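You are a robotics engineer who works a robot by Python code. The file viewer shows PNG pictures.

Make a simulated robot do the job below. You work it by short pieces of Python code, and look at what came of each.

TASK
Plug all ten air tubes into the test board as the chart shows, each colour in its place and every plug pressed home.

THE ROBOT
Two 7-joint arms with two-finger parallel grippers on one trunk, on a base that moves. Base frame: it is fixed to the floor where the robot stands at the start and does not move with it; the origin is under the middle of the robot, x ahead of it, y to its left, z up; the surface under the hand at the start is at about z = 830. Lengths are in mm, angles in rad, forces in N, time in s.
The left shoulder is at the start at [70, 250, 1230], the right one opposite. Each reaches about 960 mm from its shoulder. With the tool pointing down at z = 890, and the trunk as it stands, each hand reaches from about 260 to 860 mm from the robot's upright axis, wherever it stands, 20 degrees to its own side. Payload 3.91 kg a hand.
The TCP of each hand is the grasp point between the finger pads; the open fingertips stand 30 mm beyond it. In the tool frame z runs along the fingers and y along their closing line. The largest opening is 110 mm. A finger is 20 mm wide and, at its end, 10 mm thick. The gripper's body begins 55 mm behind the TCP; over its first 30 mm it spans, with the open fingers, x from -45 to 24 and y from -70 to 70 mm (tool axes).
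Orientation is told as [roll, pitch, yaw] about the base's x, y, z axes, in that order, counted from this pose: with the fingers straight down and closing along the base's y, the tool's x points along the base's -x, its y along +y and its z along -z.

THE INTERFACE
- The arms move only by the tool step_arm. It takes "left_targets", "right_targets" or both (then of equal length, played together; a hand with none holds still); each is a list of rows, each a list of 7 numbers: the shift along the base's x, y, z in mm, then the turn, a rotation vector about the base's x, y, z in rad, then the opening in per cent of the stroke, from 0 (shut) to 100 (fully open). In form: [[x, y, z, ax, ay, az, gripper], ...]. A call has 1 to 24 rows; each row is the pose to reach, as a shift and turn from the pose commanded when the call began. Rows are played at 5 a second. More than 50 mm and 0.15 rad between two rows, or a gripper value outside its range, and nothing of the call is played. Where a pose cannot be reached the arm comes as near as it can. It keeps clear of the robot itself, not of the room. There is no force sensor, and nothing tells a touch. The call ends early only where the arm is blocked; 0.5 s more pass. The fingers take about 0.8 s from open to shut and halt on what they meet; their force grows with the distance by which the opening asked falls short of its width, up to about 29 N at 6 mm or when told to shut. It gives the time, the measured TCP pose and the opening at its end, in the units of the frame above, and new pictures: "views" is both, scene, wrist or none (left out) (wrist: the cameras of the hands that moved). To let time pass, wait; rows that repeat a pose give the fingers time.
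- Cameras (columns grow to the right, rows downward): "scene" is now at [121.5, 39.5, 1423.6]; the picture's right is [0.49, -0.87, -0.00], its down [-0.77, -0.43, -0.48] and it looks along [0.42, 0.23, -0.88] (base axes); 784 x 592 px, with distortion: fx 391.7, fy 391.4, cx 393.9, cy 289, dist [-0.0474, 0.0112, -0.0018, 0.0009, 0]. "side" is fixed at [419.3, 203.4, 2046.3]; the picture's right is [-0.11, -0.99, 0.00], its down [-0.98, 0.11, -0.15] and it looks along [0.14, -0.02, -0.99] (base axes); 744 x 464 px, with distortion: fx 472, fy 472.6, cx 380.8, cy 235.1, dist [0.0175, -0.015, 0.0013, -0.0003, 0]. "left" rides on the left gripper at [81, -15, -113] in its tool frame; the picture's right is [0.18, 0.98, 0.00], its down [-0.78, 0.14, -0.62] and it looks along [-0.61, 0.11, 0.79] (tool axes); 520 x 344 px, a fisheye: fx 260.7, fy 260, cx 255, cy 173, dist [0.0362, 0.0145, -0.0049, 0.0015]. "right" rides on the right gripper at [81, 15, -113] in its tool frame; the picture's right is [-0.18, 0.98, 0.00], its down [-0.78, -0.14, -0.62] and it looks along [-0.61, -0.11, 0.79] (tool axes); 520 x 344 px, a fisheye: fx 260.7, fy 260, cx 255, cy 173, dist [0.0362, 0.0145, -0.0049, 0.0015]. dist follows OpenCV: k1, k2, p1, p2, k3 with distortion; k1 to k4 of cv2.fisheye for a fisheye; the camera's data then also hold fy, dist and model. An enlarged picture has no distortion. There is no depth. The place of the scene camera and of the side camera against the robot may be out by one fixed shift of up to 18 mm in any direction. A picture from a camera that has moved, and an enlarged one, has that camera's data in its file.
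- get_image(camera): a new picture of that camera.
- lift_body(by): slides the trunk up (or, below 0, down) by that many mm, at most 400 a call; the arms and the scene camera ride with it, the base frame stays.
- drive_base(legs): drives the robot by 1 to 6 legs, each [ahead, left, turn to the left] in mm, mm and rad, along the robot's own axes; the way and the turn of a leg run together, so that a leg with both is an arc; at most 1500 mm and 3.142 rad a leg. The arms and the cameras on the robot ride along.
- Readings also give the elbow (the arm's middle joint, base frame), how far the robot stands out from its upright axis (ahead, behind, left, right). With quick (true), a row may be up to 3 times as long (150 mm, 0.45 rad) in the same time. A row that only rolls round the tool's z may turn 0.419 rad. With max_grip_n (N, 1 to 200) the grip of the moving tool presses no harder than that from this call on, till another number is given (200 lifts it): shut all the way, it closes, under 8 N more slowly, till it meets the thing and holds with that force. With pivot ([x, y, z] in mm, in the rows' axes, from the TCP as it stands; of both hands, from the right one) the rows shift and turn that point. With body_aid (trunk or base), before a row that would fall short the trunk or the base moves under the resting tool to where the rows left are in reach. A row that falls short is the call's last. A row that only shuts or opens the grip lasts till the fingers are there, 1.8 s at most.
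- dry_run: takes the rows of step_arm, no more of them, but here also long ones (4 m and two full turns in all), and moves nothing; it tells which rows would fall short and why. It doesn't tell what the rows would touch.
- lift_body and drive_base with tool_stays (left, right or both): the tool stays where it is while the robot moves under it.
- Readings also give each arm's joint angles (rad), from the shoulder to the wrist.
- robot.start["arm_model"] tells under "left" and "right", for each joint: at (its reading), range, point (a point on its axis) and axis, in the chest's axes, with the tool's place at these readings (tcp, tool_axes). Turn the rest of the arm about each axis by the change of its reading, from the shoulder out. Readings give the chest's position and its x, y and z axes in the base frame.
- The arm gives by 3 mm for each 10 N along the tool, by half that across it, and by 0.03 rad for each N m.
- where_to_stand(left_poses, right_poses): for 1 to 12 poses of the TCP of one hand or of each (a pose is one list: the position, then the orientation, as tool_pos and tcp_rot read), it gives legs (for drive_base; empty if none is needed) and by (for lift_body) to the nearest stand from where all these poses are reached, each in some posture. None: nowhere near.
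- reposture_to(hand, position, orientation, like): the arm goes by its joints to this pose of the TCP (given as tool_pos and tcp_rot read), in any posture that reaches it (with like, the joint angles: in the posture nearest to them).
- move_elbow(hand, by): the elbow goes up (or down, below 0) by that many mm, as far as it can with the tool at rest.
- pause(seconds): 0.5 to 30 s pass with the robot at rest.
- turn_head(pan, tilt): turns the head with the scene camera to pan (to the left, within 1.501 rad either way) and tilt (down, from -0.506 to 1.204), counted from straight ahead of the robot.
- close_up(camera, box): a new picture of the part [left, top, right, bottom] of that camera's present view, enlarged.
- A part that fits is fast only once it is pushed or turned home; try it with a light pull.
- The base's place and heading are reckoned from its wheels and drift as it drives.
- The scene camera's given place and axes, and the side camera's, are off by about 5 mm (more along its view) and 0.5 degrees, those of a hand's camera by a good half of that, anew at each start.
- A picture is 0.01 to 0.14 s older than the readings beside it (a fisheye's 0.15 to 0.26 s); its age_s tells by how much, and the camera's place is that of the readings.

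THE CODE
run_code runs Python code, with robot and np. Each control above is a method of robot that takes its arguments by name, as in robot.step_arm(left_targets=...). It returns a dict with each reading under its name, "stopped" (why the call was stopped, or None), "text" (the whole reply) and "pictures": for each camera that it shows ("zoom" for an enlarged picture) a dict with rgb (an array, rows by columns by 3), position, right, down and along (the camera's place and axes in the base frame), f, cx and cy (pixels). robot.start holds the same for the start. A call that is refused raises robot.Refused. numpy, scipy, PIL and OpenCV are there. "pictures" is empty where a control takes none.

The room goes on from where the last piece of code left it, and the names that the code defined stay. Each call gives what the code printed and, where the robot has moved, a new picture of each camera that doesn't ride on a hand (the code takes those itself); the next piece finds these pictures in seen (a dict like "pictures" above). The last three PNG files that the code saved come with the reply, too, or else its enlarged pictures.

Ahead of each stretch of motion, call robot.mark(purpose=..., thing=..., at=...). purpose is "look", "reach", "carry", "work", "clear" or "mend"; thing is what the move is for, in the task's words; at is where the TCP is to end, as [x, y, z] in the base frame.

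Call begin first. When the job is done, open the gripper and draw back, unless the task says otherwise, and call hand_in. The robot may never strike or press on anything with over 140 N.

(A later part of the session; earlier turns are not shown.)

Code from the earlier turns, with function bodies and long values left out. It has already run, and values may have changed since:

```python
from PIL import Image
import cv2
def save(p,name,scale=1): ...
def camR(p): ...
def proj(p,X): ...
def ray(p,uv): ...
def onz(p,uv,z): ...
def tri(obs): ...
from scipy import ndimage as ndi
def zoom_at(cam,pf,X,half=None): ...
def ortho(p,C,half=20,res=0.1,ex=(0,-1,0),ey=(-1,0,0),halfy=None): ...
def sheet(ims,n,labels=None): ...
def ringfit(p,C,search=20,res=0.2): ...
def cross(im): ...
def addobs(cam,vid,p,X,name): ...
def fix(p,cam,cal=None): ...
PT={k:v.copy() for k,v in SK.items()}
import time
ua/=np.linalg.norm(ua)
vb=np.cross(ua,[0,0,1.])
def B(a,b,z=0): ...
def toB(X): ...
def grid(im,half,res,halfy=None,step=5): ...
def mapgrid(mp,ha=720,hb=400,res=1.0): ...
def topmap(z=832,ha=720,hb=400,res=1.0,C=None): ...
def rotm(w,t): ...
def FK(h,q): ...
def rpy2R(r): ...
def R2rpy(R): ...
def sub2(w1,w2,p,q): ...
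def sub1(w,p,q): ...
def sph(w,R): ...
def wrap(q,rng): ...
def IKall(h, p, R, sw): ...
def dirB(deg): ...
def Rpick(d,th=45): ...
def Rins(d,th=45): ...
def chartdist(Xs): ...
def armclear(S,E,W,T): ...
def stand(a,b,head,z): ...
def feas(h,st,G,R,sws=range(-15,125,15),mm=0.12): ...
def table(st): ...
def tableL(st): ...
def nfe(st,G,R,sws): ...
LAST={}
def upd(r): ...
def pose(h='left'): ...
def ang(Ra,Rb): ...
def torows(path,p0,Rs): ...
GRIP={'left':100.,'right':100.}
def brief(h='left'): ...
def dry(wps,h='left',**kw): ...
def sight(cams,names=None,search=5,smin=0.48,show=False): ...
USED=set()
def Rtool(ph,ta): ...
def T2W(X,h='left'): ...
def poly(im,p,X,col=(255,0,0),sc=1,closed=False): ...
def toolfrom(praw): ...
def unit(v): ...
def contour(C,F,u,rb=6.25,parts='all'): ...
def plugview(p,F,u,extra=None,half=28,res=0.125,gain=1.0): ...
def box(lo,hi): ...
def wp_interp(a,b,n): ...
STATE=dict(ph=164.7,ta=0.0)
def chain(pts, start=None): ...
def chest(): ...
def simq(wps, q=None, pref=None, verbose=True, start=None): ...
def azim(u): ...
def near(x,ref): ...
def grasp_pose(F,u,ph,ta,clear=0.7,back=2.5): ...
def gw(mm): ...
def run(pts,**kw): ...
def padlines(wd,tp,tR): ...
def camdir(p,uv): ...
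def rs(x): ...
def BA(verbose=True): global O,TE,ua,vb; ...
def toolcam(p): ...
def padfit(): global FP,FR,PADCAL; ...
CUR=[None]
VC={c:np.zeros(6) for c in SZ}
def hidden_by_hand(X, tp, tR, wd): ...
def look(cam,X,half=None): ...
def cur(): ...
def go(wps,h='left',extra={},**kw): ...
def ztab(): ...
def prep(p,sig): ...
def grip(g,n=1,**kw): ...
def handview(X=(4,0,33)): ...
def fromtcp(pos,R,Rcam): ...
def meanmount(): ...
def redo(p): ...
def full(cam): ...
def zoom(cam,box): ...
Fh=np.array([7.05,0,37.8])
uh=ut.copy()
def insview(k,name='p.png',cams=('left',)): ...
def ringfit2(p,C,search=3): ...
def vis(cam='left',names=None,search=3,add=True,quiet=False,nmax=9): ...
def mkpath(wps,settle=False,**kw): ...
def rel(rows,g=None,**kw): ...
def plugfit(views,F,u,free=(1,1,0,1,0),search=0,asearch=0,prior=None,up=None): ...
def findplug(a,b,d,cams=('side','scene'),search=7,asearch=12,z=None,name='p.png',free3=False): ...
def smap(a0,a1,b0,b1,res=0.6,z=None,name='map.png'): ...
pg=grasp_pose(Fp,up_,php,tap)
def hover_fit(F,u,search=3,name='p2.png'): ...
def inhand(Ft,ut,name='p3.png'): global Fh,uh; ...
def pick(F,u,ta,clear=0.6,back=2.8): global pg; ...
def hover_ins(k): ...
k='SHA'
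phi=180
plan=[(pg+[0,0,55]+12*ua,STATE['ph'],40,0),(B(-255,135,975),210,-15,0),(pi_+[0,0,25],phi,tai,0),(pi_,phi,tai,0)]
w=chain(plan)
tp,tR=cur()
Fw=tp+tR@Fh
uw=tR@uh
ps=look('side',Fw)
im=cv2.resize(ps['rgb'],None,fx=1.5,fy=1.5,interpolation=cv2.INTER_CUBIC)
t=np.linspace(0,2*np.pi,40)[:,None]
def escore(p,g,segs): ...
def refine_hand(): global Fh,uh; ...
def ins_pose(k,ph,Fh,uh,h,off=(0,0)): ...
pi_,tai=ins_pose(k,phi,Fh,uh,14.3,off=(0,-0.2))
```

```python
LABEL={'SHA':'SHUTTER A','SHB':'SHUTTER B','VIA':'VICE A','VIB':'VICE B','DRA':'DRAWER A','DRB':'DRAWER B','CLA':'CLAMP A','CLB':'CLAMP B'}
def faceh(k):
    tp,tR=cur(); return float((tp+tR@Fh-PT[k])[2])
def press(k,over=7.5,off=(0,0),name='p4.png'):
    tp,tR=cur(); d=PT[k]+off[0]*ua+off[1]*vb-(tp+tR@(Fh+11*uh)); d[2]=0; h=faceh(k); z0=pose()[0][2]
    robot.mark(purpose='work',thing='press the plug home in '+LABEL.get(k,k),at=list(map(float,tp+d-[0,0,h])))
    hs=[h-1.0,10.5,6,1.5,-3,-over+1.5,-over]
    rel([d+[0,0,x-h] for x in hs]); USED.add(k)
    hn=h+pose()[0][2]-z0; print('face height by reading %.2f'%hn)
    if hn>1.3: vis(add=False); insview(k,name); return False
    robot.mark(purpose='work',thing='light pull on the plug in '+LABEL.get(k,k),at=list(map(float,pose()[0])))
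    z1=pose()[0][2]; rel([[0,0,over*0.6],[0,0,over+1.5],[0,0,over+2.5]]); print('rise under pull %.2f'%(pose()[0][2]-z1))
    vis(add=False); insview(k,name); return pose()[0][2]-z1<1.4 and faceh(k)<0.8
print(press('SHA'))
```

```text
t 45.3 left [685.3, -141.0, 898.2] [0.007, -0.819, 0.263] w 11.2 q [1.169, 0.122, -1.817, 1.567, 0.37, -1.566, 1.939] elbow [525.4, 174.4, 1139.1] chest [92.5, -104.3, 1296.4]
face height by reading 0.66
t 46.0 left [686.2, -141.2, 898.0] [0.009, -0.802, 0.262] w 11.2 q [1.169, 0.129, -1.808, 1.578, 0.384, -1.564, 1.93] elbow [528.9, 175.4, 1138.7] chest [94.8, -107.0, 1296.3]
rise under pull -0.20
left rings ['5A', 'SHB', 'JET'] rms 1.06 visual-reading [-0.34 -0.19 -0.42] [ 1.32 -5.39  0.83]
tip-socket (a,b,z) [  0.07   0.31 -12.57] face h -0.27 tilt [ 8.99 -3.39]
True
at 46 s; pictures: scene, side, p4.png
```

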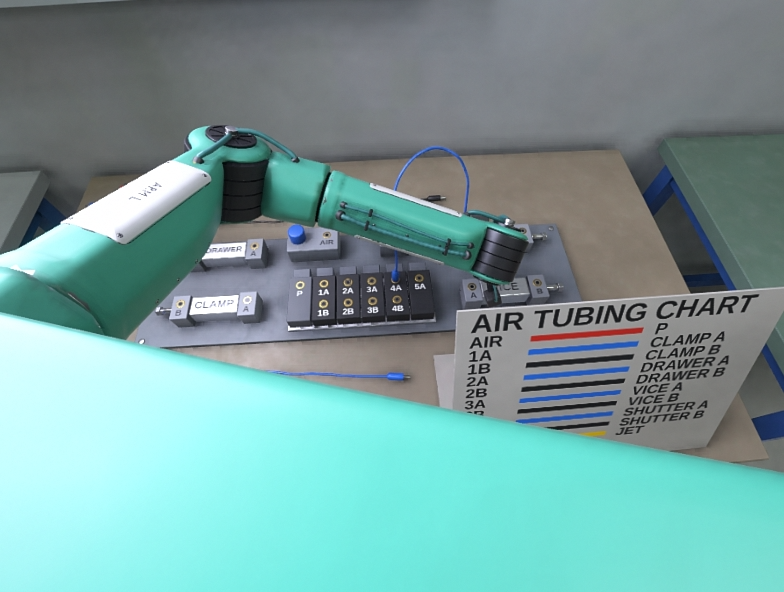

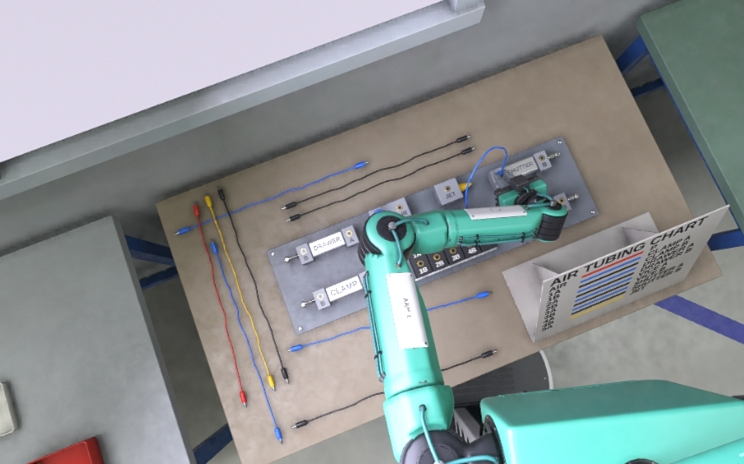

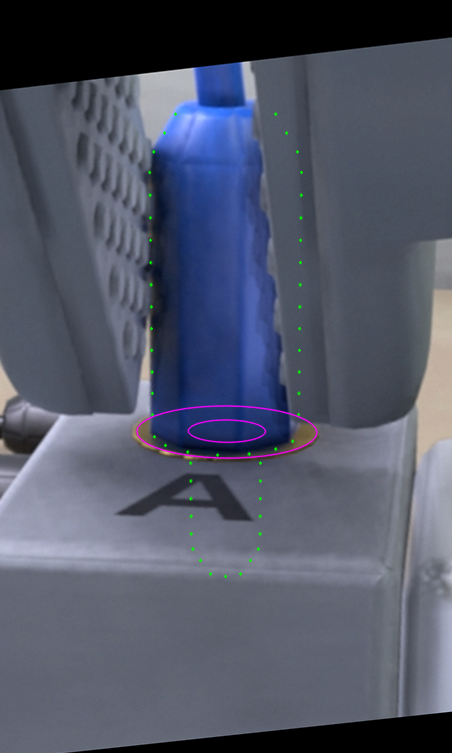

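```python
Fy,uy=findplug(516,331,0,cams=('side','scene'),free3=True,name='p.png')
robot.mark(purpose='clear',thing='blue plug in SHUTTER A',at=list(map(float,pose()[0]-28*pose()[1][:,2]+[0,0,87])))
grip(gw(24)); tp,tR=cur()
run([(tp-28*tR[:,2]+[0,0,5],STATE['ph'],STATE['ta'],gw(24))],vmax=15)
upd(robot.lift_body(by=82)); brief()
Fy[2]=ztab()+6; php=near(azim(uy),360); tap=45
pg=grasp_pose(Fy,uy,php,tap)
plan=[(B(-60,-10,1090),185,-35,gw(24)),(B(330,130,1090),290,15,gw(24)),(pg+[0,0,90],php,tap,gw(24)),(pg+[0,0,22],php,tap,gw(24))]
w=chain(plan); q,_,_=simq(w); print(dry(w))
Fh0=np.array([6.5,0,38.5]); uh0=unit([1,0,1]); pi_,tai=ins_pose('5A',148,Fh0,uh0,16)
plan2=[(pg+[0,0,70]-20*vb,php,tap,0),(B(480,50,1060),335,45,0),(B(330,-170,1080),280,45,0),(B(60,-230,990),255,25,0),(B(-10,-170,975),200,-10,0),(pi_+[0,0,35]+20*dirB(148),148,tai,0),(pi_,148,tai,0)]
w2=chain(plan2,plan[-1]); simq(w2,q,start=w[-1][:2]); print(dry(w+w2))
```

```text
plug [515.13 328.28 826.82] above table 6.3 dir -1.3 pitch -0.3 score 0.33
t 46.8 left [687.6, -140.8, 900.9] [0.009, -0.802, 0.262] w 24.2 q [1.173, 0.129, -1.803, 1.58, 0.389, -1.564, 1.927] elbow [527.5, 178.7, 1138.0] chest [94.4, -107.1, 1296.8]
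err [-2.33 -1.94 -0.47] [-1.55  0.4   0.05]
t 47.9 left [665.9, -148.2, 924.9] [-0.002, -0.799, 0.268] w 24.2 q [1.189, 0.133, -1.787, 1.662, 0.405, -1.635, 1.944] elbow [529.9, 182.1, 1144.9] chest [96.5, -106.0, 1297.9]
t 49.5 left [666.6, -147.5, 1007.0] [-0.002, -0.798, 0.266] w 24.2 q [1.201, 0.131, -1.796, 1.663, 0.417, -1.634, 1.953] elbow [530.6, 177.4, 1228.9] chest [96.4, -106.7, 1376.7]
sim q [ 0.91  1.08 -1.71  0.88  2.35 -0.05  2.59] margins [1.47 0.58 0.29 0.32 0.51 0.27 0.  ] worst 0.3 elbow [ 495.64 -112.95 1251.79]
every row is in reach
sim q [-1.15  2.57  0.27  2.26 -0.22 -1.54 -3.  ] margins [0.   0.   0.   0.   0.12 0.46 0.  ] worst 399.9 elbow [ 327.14    2.39 1499.89]
left hand would fall short: row 17, 18, 19, 20, 21, 22 (row 17: joint 4 at its end (1 is at the shoulder); short by 56.0 mm and 0.105 rad; another posture of the arm reaches the last pose; with body_aid the robot looks for a place from which the rows are in reach)
at 49 s; pictures: scene, side, p.png
```

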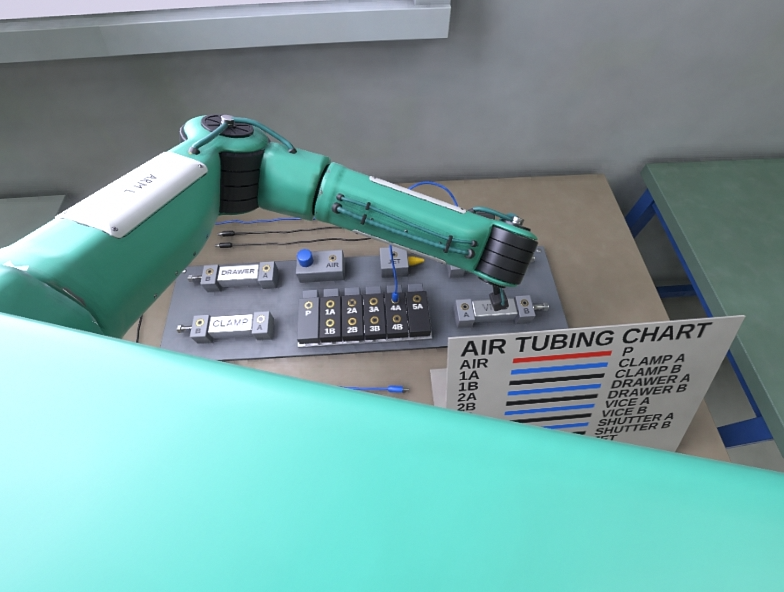

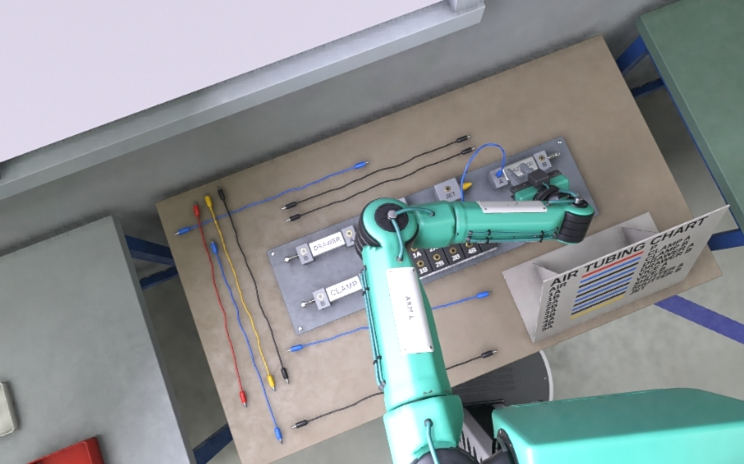

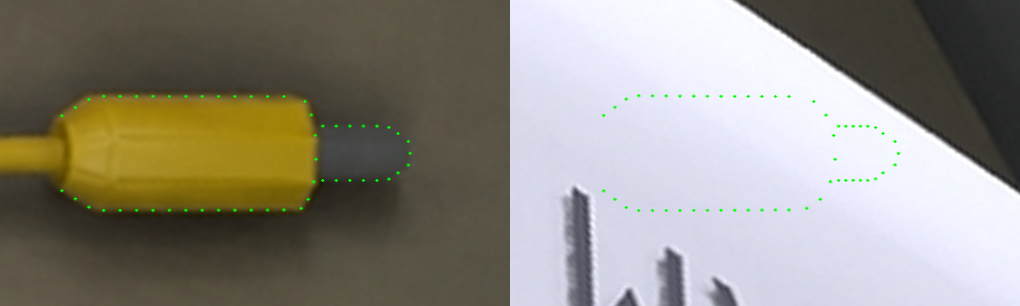

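```python
plan2=[(pg+[0,0,80]-25*vb,php,tap,0),(B(505,170,1130),345,45,0),(B(470,70,1300),315,45,0),(B(440,45,1350),290,45,0),(B(320,30,1350),270,45,0),(B(120,30,1260),270,45,0),(B(0,10,1170),260,40,0),(B(-10,-60,1060),190,-10,0),(pi_+[0,0,35]+25*dirB(148),148,tai,0),(pi_,148,tai,0)]
for n in (3,5,7,10):
    w2=chain(plan2[:n],plan[-1]); simq(w2,q,start=w[-1][:2])
def dry2(wps,n=24):
    p0,Rs=cur(); path=mkpath([(p0,Rs,GRIP['left'])]+wps)
    if len(path)>n: path=[path[i] for i in np.unique(np.linspace(0,len(path)-1,n).round().astype(int))]
    try: return robot.dry_run(left_targets=torows(path,p0,Rs))['text']
    except robot.Refused as e: return 'refused '+str(e)
print(dry2(w+w2))
# 3D of the blue arch
ps=look('side',B(-130,70,950),half=70); pc=look('scene',B(-130,70,950),half=110)
```

```text
sim q [ 2.73  2.07 -2.09  1.86  1.7  -1.57 -3.  ] margins [0.24 0.5  0.   0.66 0.15 0.1  0.  ] worst 403.0 elbow [ 571.77 -325.11 1217.75]
sim q [ 0.54  0.81  0.51  1.87  1.95 -2.01 -3.  ] margins [0. 0. 0. 0. 0. 0. 0.] worst 1095.0 elbow [ 454.2  -133.3  1159.38]
sim q [ 0.67  0.82 -0.64  2.14  1.5  -1.38 -3.  ] margins [0.   0.13 0.   0.   0.12 0.   0.  ] worst 1066.7 elbow [ 430.26 -104.84 1164.93]
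sim q [ 1.83 -0.4  -2.57  2.06  0.18 -1.02 -3.  ] margins [0. 0. 0. 0. 0. 0. 0.] worst 1093.7 elbow [ -48.18  -60.18 1455.55]
left hand would fall short: row 11, 12, 13, 14, 15 (row 11: joint 3, 5 at its end (1 is at the shoulder); short by 10.0 mm and 0.0 rad; another posture of the arm reaches the last pose; with body_aid the robot looks for a place from which the rows are in reach)
at 49 s; pictures: scene, side, 704_zoom.png, 706_zoom.png
```

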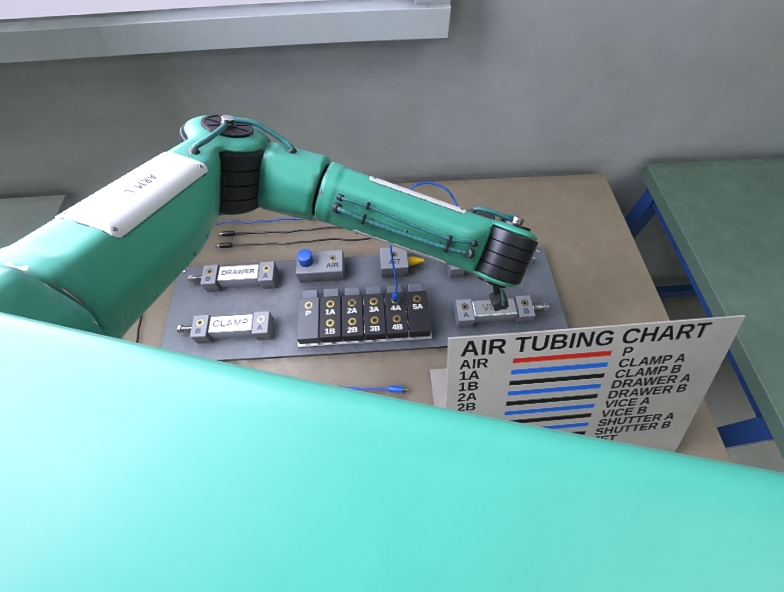

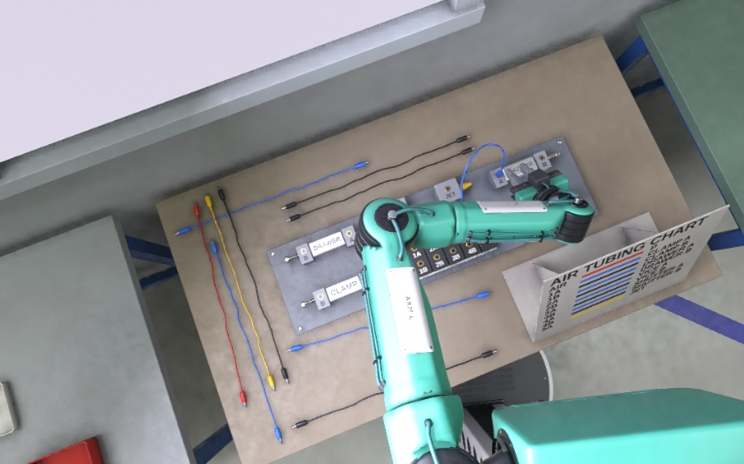

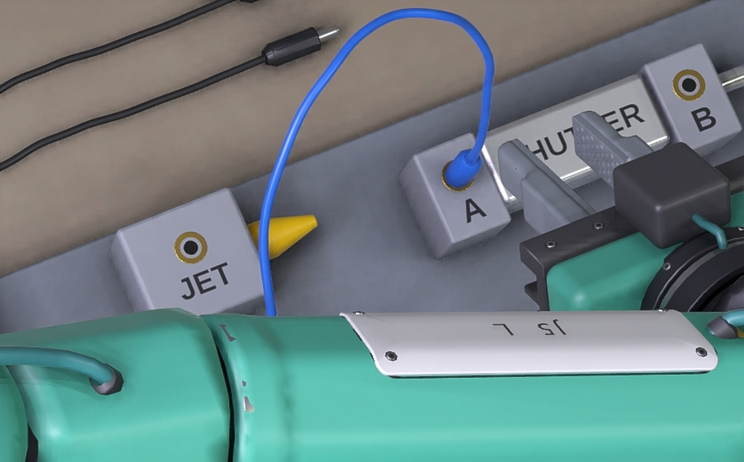

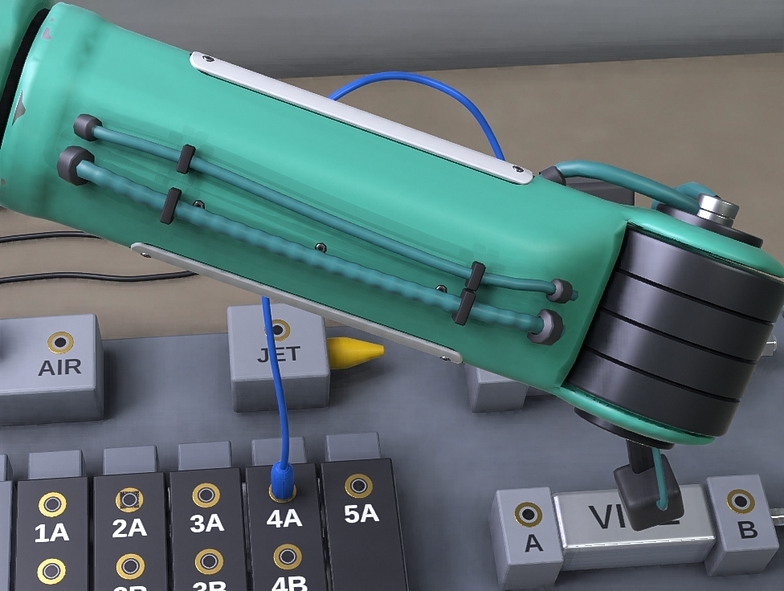

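```python
X,e=tri([(ps,(425,12)),(pc,(410,76))]); print('arch top',toB(X),e)
Fy,uy=findplug(516,-189,180,cams=('side',)); php=near(azim(uy),180); tap=45
pg=grasp_pose(Fy,uy,php,tap)
plan=[(B(-60,-10,1090),180,-35,gw(24)),(B(330,-60,1020),180,10,gw(24)),(pg+[0,0,80]+10*vb,php,tap-4,gw(24)),(pg+[0,0,22],php,tap,gw(24))]
w=chain(plan); q,_,_=simq(w); print(dry2(w))
plan2=[(pg,php,tap,0),(pg+[0,0,70]+25*vb,php,tap-8,0),(B(510,-20,1080),215,15,0),(B(470,100,1290),260,35,0),(B(420,60,1345),270,45,0),(B(320,30,1345),270,45,0),(B(120,30,1260),270,45,0),(B(0,10,1170),260,40,0),(B(-10,-60,1060),190,-10,0),(pi_+[0,0,35]+25*dirB(148),148,tai,0),(pi_,148,tai,0)]
for n in (1,3,5,8,11):
    w2=chain(plan2[:n],plan[-1]); simq(w2,q,start=w[-1][:2])
print(dry2(w+w2))
```

```text
arch top [-144.81  126.28 1063.17] [6.981903777750475, 6.9819037777504835]
plug [ 515.1  -185.81  826.55] above table 6.0 dir -176.2 pitch 0.0 score 0.62
sim q [ 1.08  1.41 -2.17  1.48  1.9  -1.25  0.2 ] margins [1.54 0.58 0.4  0.13 0.97 0.31 0.97] worst 0.0 elbow [ 567.21 -191.89 1332.03]
every row is in reach
sim q [ 1.01  1.36 -2.15  1.42  1.93 -1.21  0.18] margins [1.92 1.18 0.41 1.06 0.93 0.78 2.81] worst 0.0 elbow [ 558.96 -179.54 1317.13]
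sim q [ 1.4   1.79 -1.75  1.78  1.74 -1.41  0.81] margins [1.56 0.77 0.41 0.74 0.94 0.6  2.19] worst 0.0 elbow [ 605.05 -322.26 1387.68]
sim q [ 1.61  1.72 -1.35  1.64  2.36 -1.63  1.89] margins [1.35 0.78 0.41 0.75 0.51 0.25 1.11] worst 0.0 elbow [ 601.54 -294.34 1382.22]
sim q [ 1.43  1.05 -1.59  2.14  1.77 -0.85  2.62] margins [1.35 0.78 0.41 0.33 0.5  0.25 0.38] worst 0.0 elbow [ 476.46  -65.15 1349.3 ]
sim q [ 1.21  0.41 -2.18  1.96  0.04 -1.2   1.92] margins [1.35 0.78 0.36 0.27 0.5  0.25 0.41] worst 0.0 elbow [ 254.99   12.59 1238.13]
every row is in reach
at 49 s; pictures: scene, side, p.png
```

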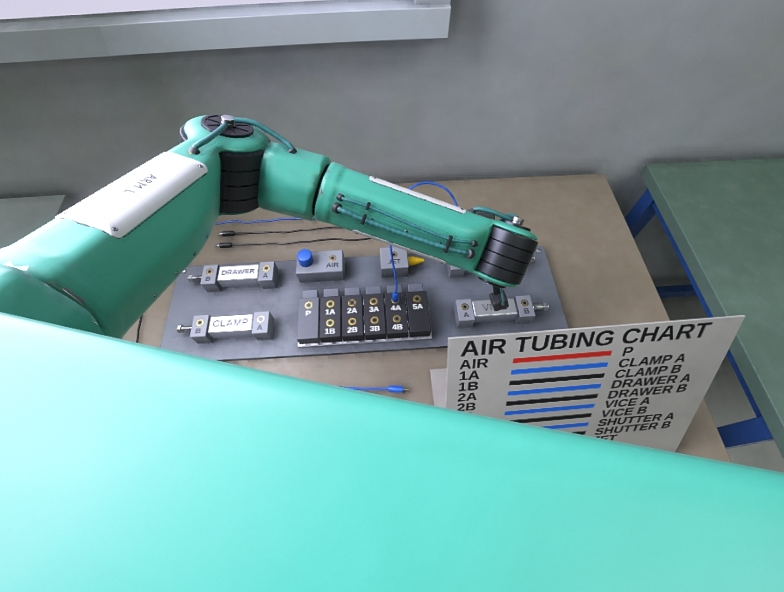

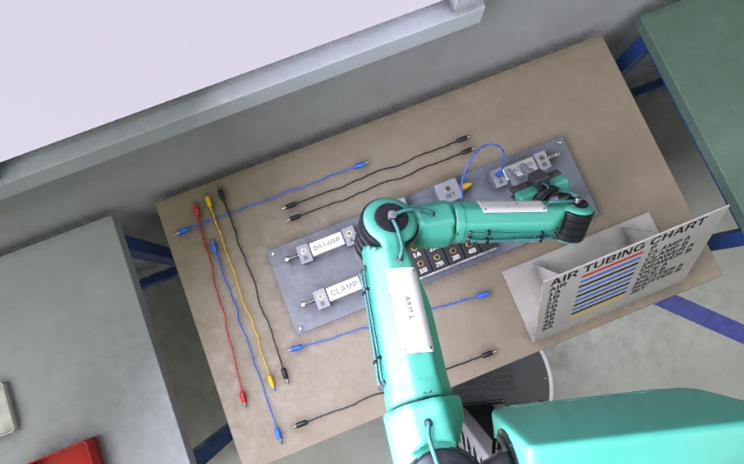

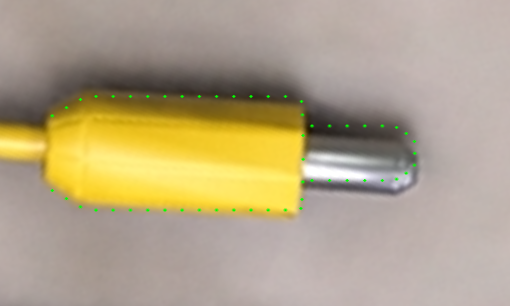

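```python
php=181; pg=grasp_pose(Fy,uy,php,tap)
plan=[(B(-120,-10,1080),180,-40,gw(22)),(B(330,-60,1020),180,10,gw(22)),(pg+[0,0,80]+10*vb,php,tap-4,gw(22)),(pg+[0,0,22],php,tap,gw(22))]
robot.mark(purpose='reach',thing='near plug of the yellow tube',at=list(map(float,pg)))
def settle(): upd(robot.pause(seconds=0.5)); CUR[0]=None
if run(plan,settle=True):
    F2,u2,s=hover_fit(Fy,dirB(181))
```

```text
err [-1.48 -0.27  0.56] [-3.96 -1.57  2.27]
t 55.0 left [276.5, 492.9, 872.1] [-0.006, 0.785, 0.282] w 22.5 q [0.894, 1.422, -1.941, 1.506, 1.817, -1.276, 0.22] elbow [220.6, 538.1, 1329.6] chest [92.7, -103.0, 1380.6]
left rings [] rms 0.00 visual-reading [0.29 0.29 0.35] [ 1.27 -1.58  1.18]
hand cam plug [ 515.52 -187.34  826.55] dir 179.4 score 0.65 moved [-1.58  0.    0.  ]
at 55 s; pictures: scene, side, p2.png
```

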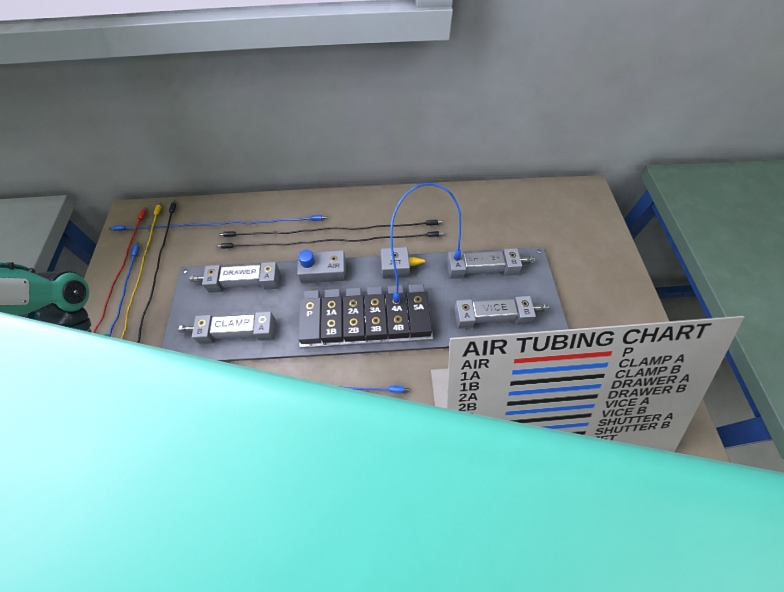

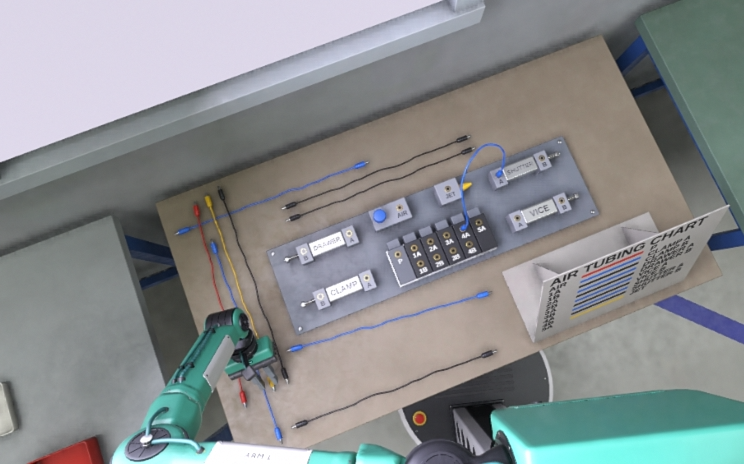

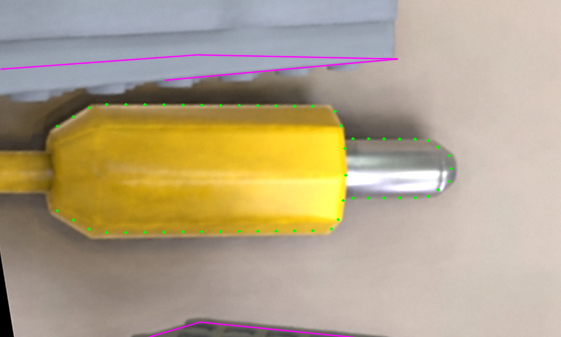

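```python
_pick=pick
def pick(F,u,ta,clear=0.6,back=2.8):
    global pg
    ph=near(azim(u),STATE['ph']); pg=grasp_pose(F,u,ph,ta,clear,back)
    if not run([(pg,ph,ta,GRIP['left'])],vmax=10): return False
    grip(0)
    tp,tR=pose(); Ft=tR.T@(F-tp); Ft[1]=0.0; ut=tR.T@u; ut[1]=0; ut=unit(ut)
    s=inhand(Ft,ut); return 10.5<LAST['left_gripper_width']<13.5 and s>0.38 and 1.5<(Fh-[10,0,30])@uh<5.5
if pick(F2,u2,45):
    php=STATE['ph']
    plan2=[(pg+[0,0,70]+25*vb,php,tap-8,0),(B(510,0,1080),215,15,0),(B(470,140,1270),260,35,0),(B(440,120,1345),270,45,0),(B(340,35,1350),270,45,0)]
    robot.mark(purpose='carry',thing='yellow tube, lifted clear of the other tubes',at=list(map(float,plan2[-1][0])))
    run(plan2,vmax=28,ease=(0.5,0.25))
    save(zoom('scene',[20,60,380,380]),'s.png'); smap(150,650,-150,370,0.6)
```

```text
err [ 1.78  0.29 -0.54] [0.96 1.91 3.9 ]
t 56.2 left [278.7, 492.7, 848.9] [0.002, 0.787, 0.261] w 22.5 q [0.86, 1.365, -1.948, 1.454, 1.813, -1.246, 0.204] elbow [233.4, 536.3, 1312.7] chest [92.8, -103.0, 1380.6]
t 56.8 left [278.8, 492.3, 849.1] [0.002, 0.789, 0.261] w 11.4 q [0.859, 1.365, -1.946, 1.452, 1.813, -1.248, 0.202] elbow [233.4, 536.3, 1312.7] chest [92.7, -103.4, 1380.6]
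in hand [ 6.73  0.   38.78] shift -0.61 score 0.46 corner behind face 3.9
err [ 0.64  0.32 -1.6 ] [-1.51  3.25 -2.85]
t 63.4 left [508.2, 374.1, 1348.4] [0.005, 0.786, 1.838] w 11.4 q [1.454, 1.737, -1.185, 1.888, 2.379, -1.461, 2.056] elbow [114.3, 543.3, 1390.0] chest [94.2, -103.3, 1377.3]
at 68 s; pictures: scene, side, p3.png, s.png, map.png
```

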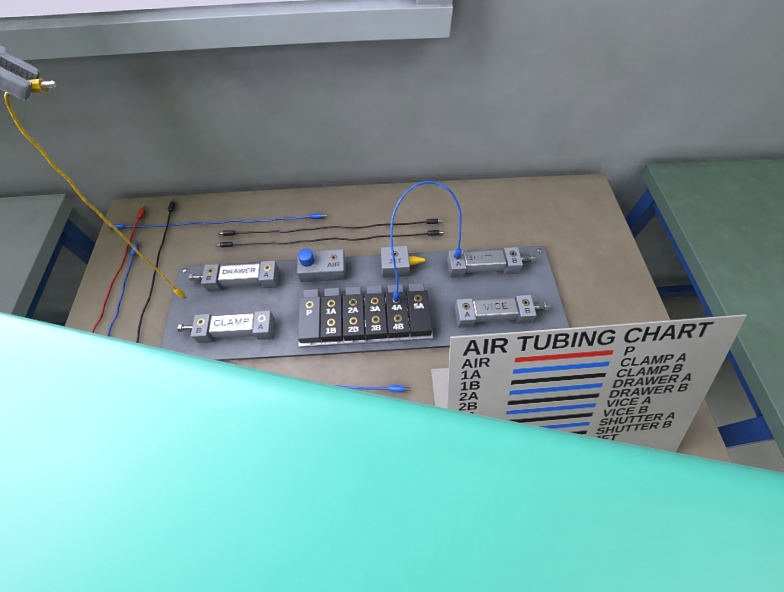

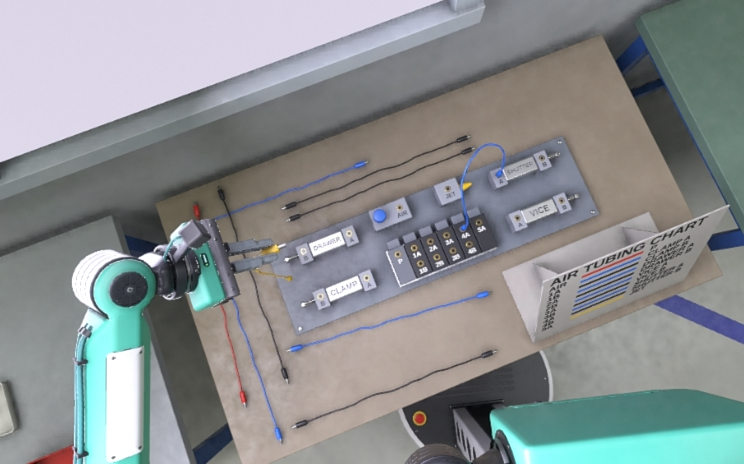

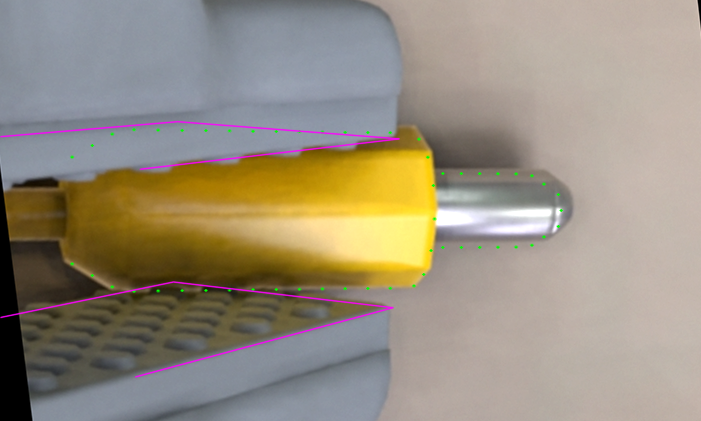

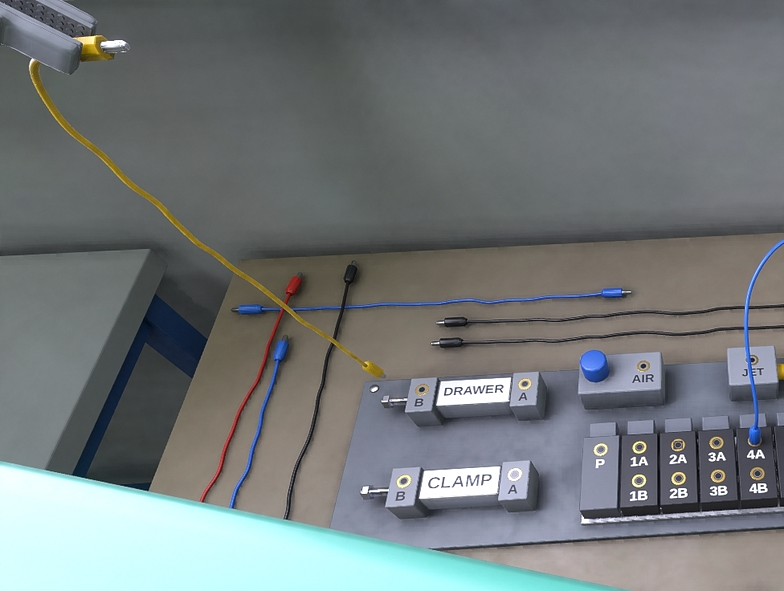

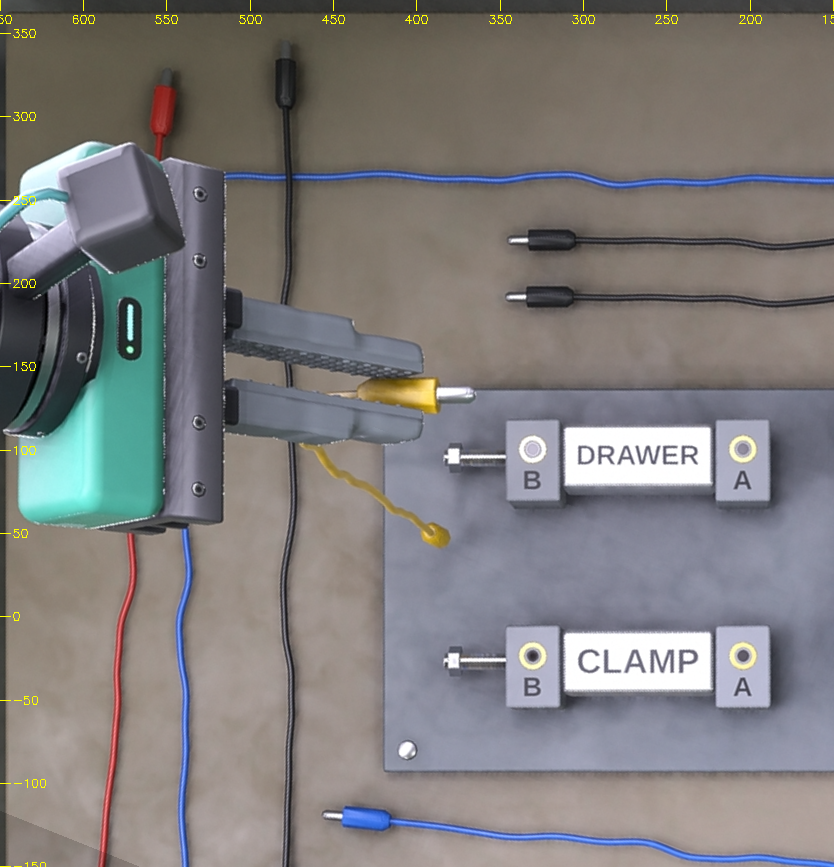

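```python
def ymask(rgb):
    h=cv2.cvtColor(rgb,cv2.COLOR_RGB2HSV); return ((h[...,0]>18)&(h[...,0]<32)&(h[...,1]>150)&(h[...,2]>90)).astype(np.uint8)
def blob(p):
    m=cv2.distanceTransform(ymask(p['rgb']),cv2.DIST_L2,5); m=cv2.GaussianBlur(m,(0,0),2); i,j=np.unravel_index(m.argmax(),m.shape); return (j,i),m.max()
for i in range(8):
    a_=fix(zoom('side',[255,245,325,305]),'side'); b_=fix(zoom('scene',[130,240,250,330]),'scene')
    (u1,s1),(u2_,s2)=blob(a_),blob(b_); X,e=tri([(a_,u1),(b_,u2_)]); print(toB(X),np.round(e[0],1),round(s1),round(s2)); time.sleep(0.12)
```

```text
[377.71  40.06 879.61] 1.0 12 19
[377.71  40.06 879.61] 1.0 12 19
[377.35  39.61 882.52] 1.1 12 18
[377.71  40.06 879.61] 1.0 12 19
[377.71  40.06 879.61] 1.0 12 19
[377.71  40.06 879.61] 1.0 12 19
[377.71  40.06 879.61] 1.0 12 19
[377.71  40.06 879.61] 1.0 12 19
at 68 s; pictures: 747_zoom.png, 748_zoom.png, 749_zoom.png
```

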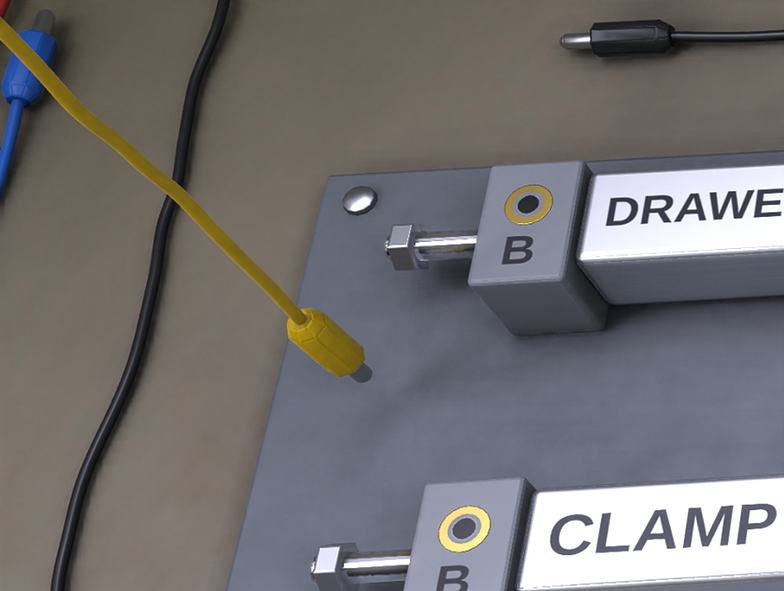

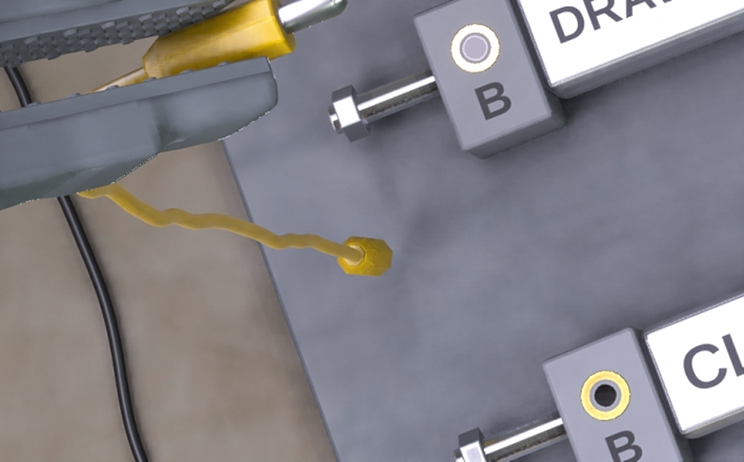

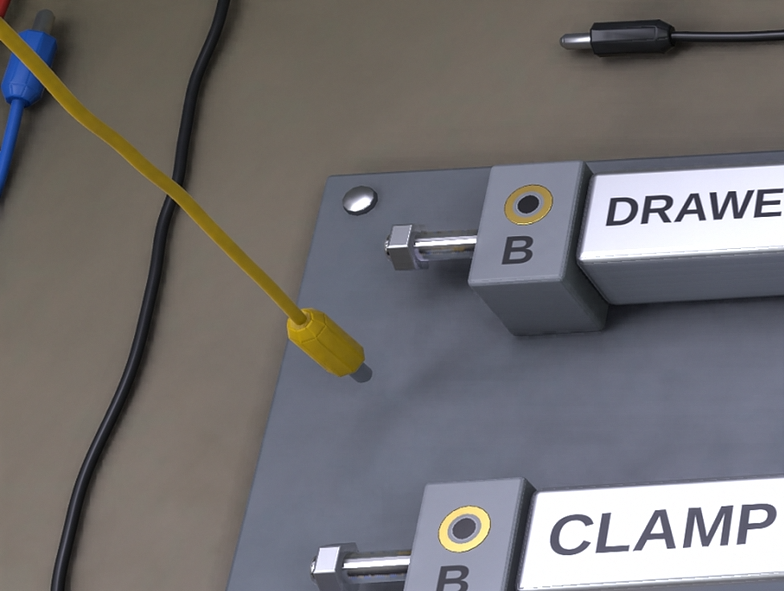

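```python
plan2=[(B(290,27,1316),270,45,0),(B(130,26,1250),270,45,0),(B(-25,24,1140),262,40,0)]
robot.mark(purpose='carry',thing='yellow tube, free end laid on the board, first plug toward 5A',at=list(map(float,plan2[-1][0])))
run(plan2,vmax=28,ease=(0.4,0.3))
save(zoom('scene',[140,120,500,380]),'s.png'); smap(-250,450,-150,200,0.6)
```

```text
err [-1.68 -1.07  1.6 ] [-0.76 -0.87  3.96]
t 71.9 left [591.4, 17.7, 1141.6] [-0.001, 0.699, 1.701] w 11.4 q [1.335, 0.97, -1.553, 2.091, 1.635, -0.827, 2.714] elbow [400.6, 463.7, 1321.3] chest [95.4, -105.5, 1380.3]
at 72 s; pictures: scene, side, s.png, map.png
```

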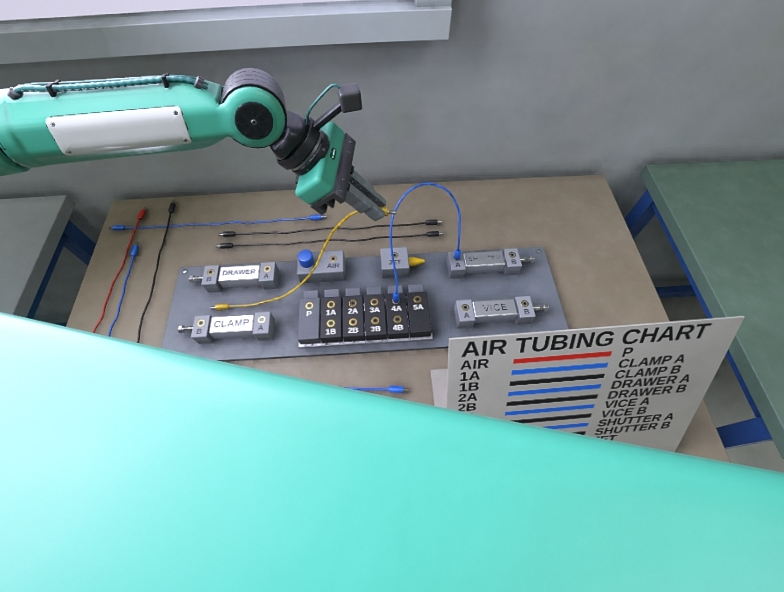

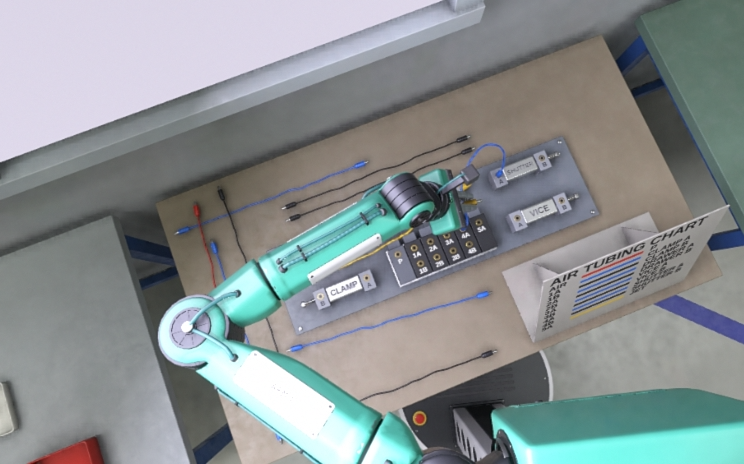

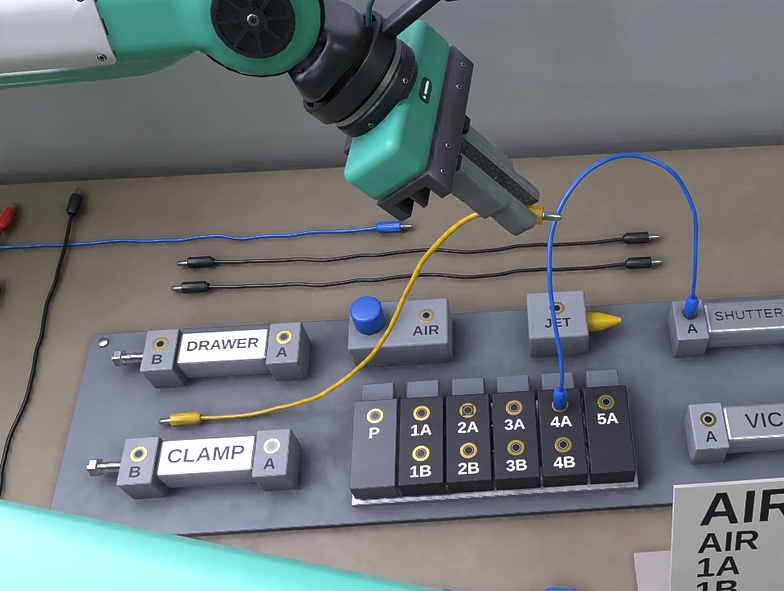

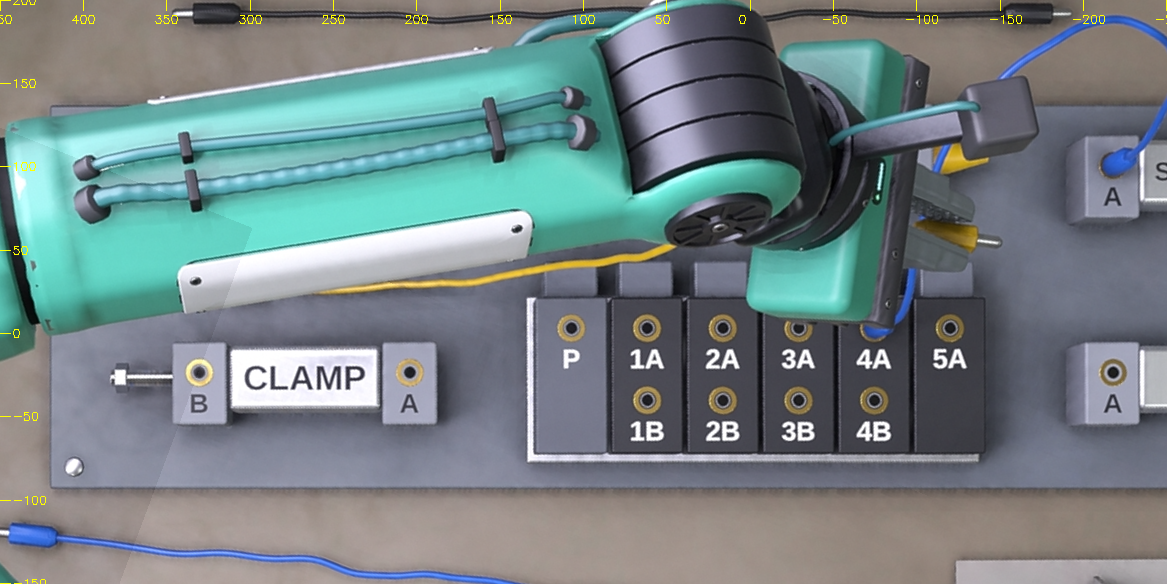

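```python
def hover_ins(k,cams=('left','side'),name='p.png'):
    vis(); refine_hand(); insview(k,name,cams=cams)
k='5A'; phi=148
pi_,tai=ins_pose(k,phi,Fh,uh,16.5)
plan=[(B(-25,-45,1060),200,-5,0),(pi_+[0,0,40]+22*dirB(165),phi+5,tai+3,0),(pi_,phi,tai,0)]
w=chain(plan); simq(w); print(dry2(w))
robot.mark(purpose='carry',thing='yellow tube, first plug to 5A',at=list(map(float,pi_)))
if run(plan,vmax=30):
    settle(); hover_ins(k); save(zoom('scene',[180,140,540,400]),'s.png')
```

```text
sim q [ 1.24  0.39 -2.21  1.95  0.05 -1.19  1.96] margins [1.49 0.77 0.35 0.37 1.2  0.62 0.34] worst 0.0 elbow [ 246.73   15.72 1248.78]
every row is in reach
err [-0.33  0.97 -1.2 ] [ 7.19 -5.56 -2.54]
t 77.1 left [570.4, -62.1, 912.1] [0.012, -0.785, -0.303] w 11.4 q [1.223, 0.394, -2.199, 1.953, 0.047, -1.208, 1.937] elbow [510.0, 286.5, 1242.1] chest [95.3, -105.4, 1379.7]
left rings ['3B', '4B', '3A', '2A', '5A', 'VIA', 'JET', 'VIB', 'SHB'] rms 0.46 visual-reading [0.43 0.18 0.32] [-1.74 -0.68 -0.84]
hand refit: shift along 0.10 face y -0.18 tip y -0.35 score 0.53
tip-socket (a,b,z) [1.08 0.54 3.4 ] face h 15.70 tilt [ 1.51 -6.79]
at 78 s; pictures: scene, side, p.png, s.png
```

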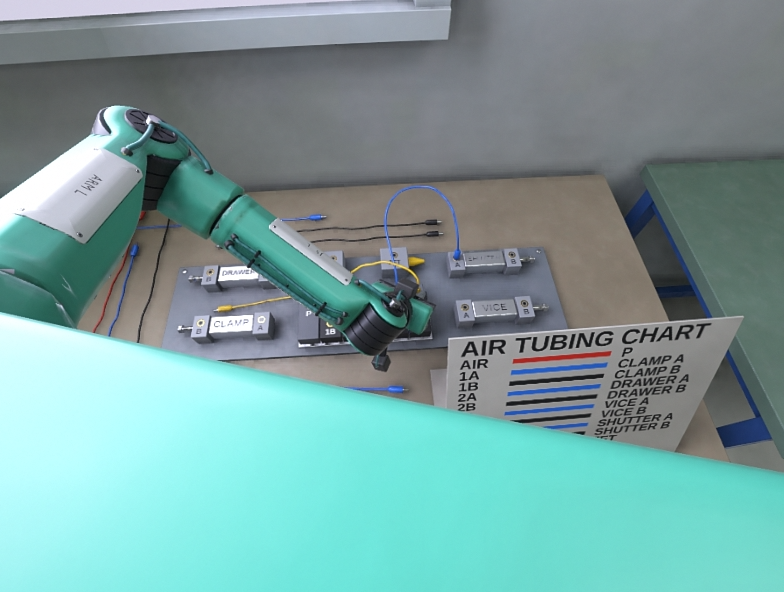

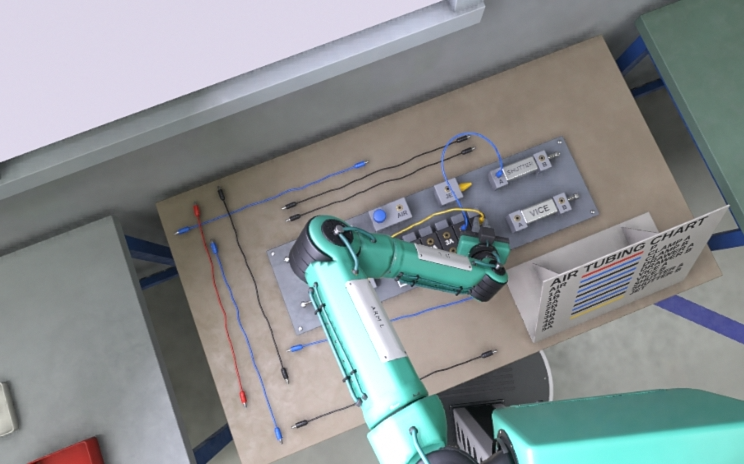

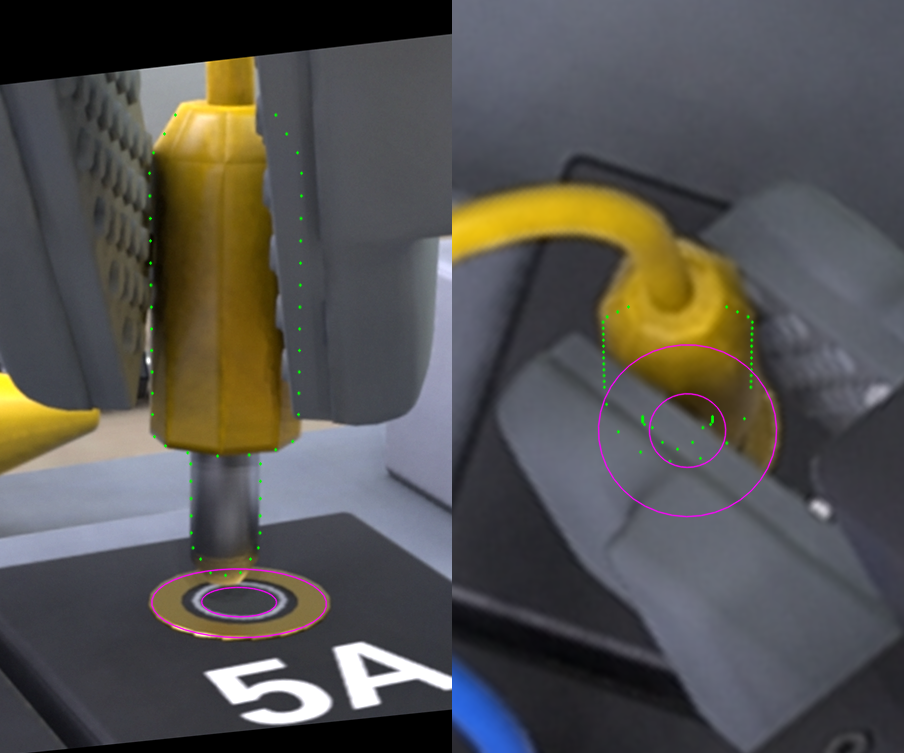

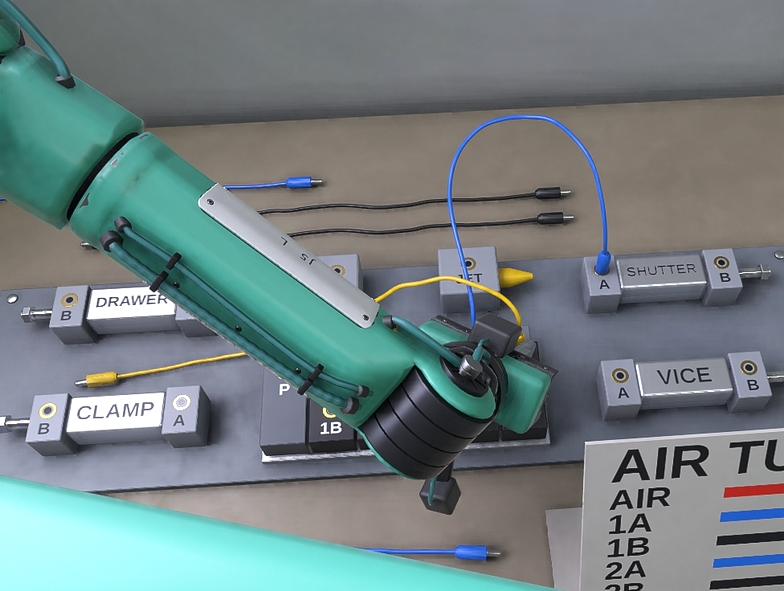

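```python
print(press('5A'))
```

```text
t 79.3 left [571.6, -62.9, 895.9] [0.01, -0.802, -0.3] w 11.7 q [1.182, 0.387, -2.196, 1.908, -0.002, -1.197, 1.948] elbow [506.8, 282.0, 1226.6] chest [93.1, -106.1, 1380.8]
face height by reading -0.60
t 80.0 left [571.4, -63.6, 896.1] [0.006, -0.784, -0.3] w 11.7 q [1.199, 0.387, -2.203, 1.918, 0.024, -1.19, 1.946] elbow [506.6, 280.9, 1230.3] chest [95.9, -106.1, 1378.5]
rise under pull 0.20
 drop SHB
 drop 3B
left rings ['4B', '3A', '2A', 'VIA', 'AIR', 'VIB'] rms 0.42 visual-reading [-0.29  0.29  0.45] [-0.59 -2.09  1.3 ]
tip-socket (a,b,z) [ -0.62   0.35 -12.55] face h -0.25 tilt [  1.45 -10.38]
True
at 80 s; pictures: scene, side, p4.png
```

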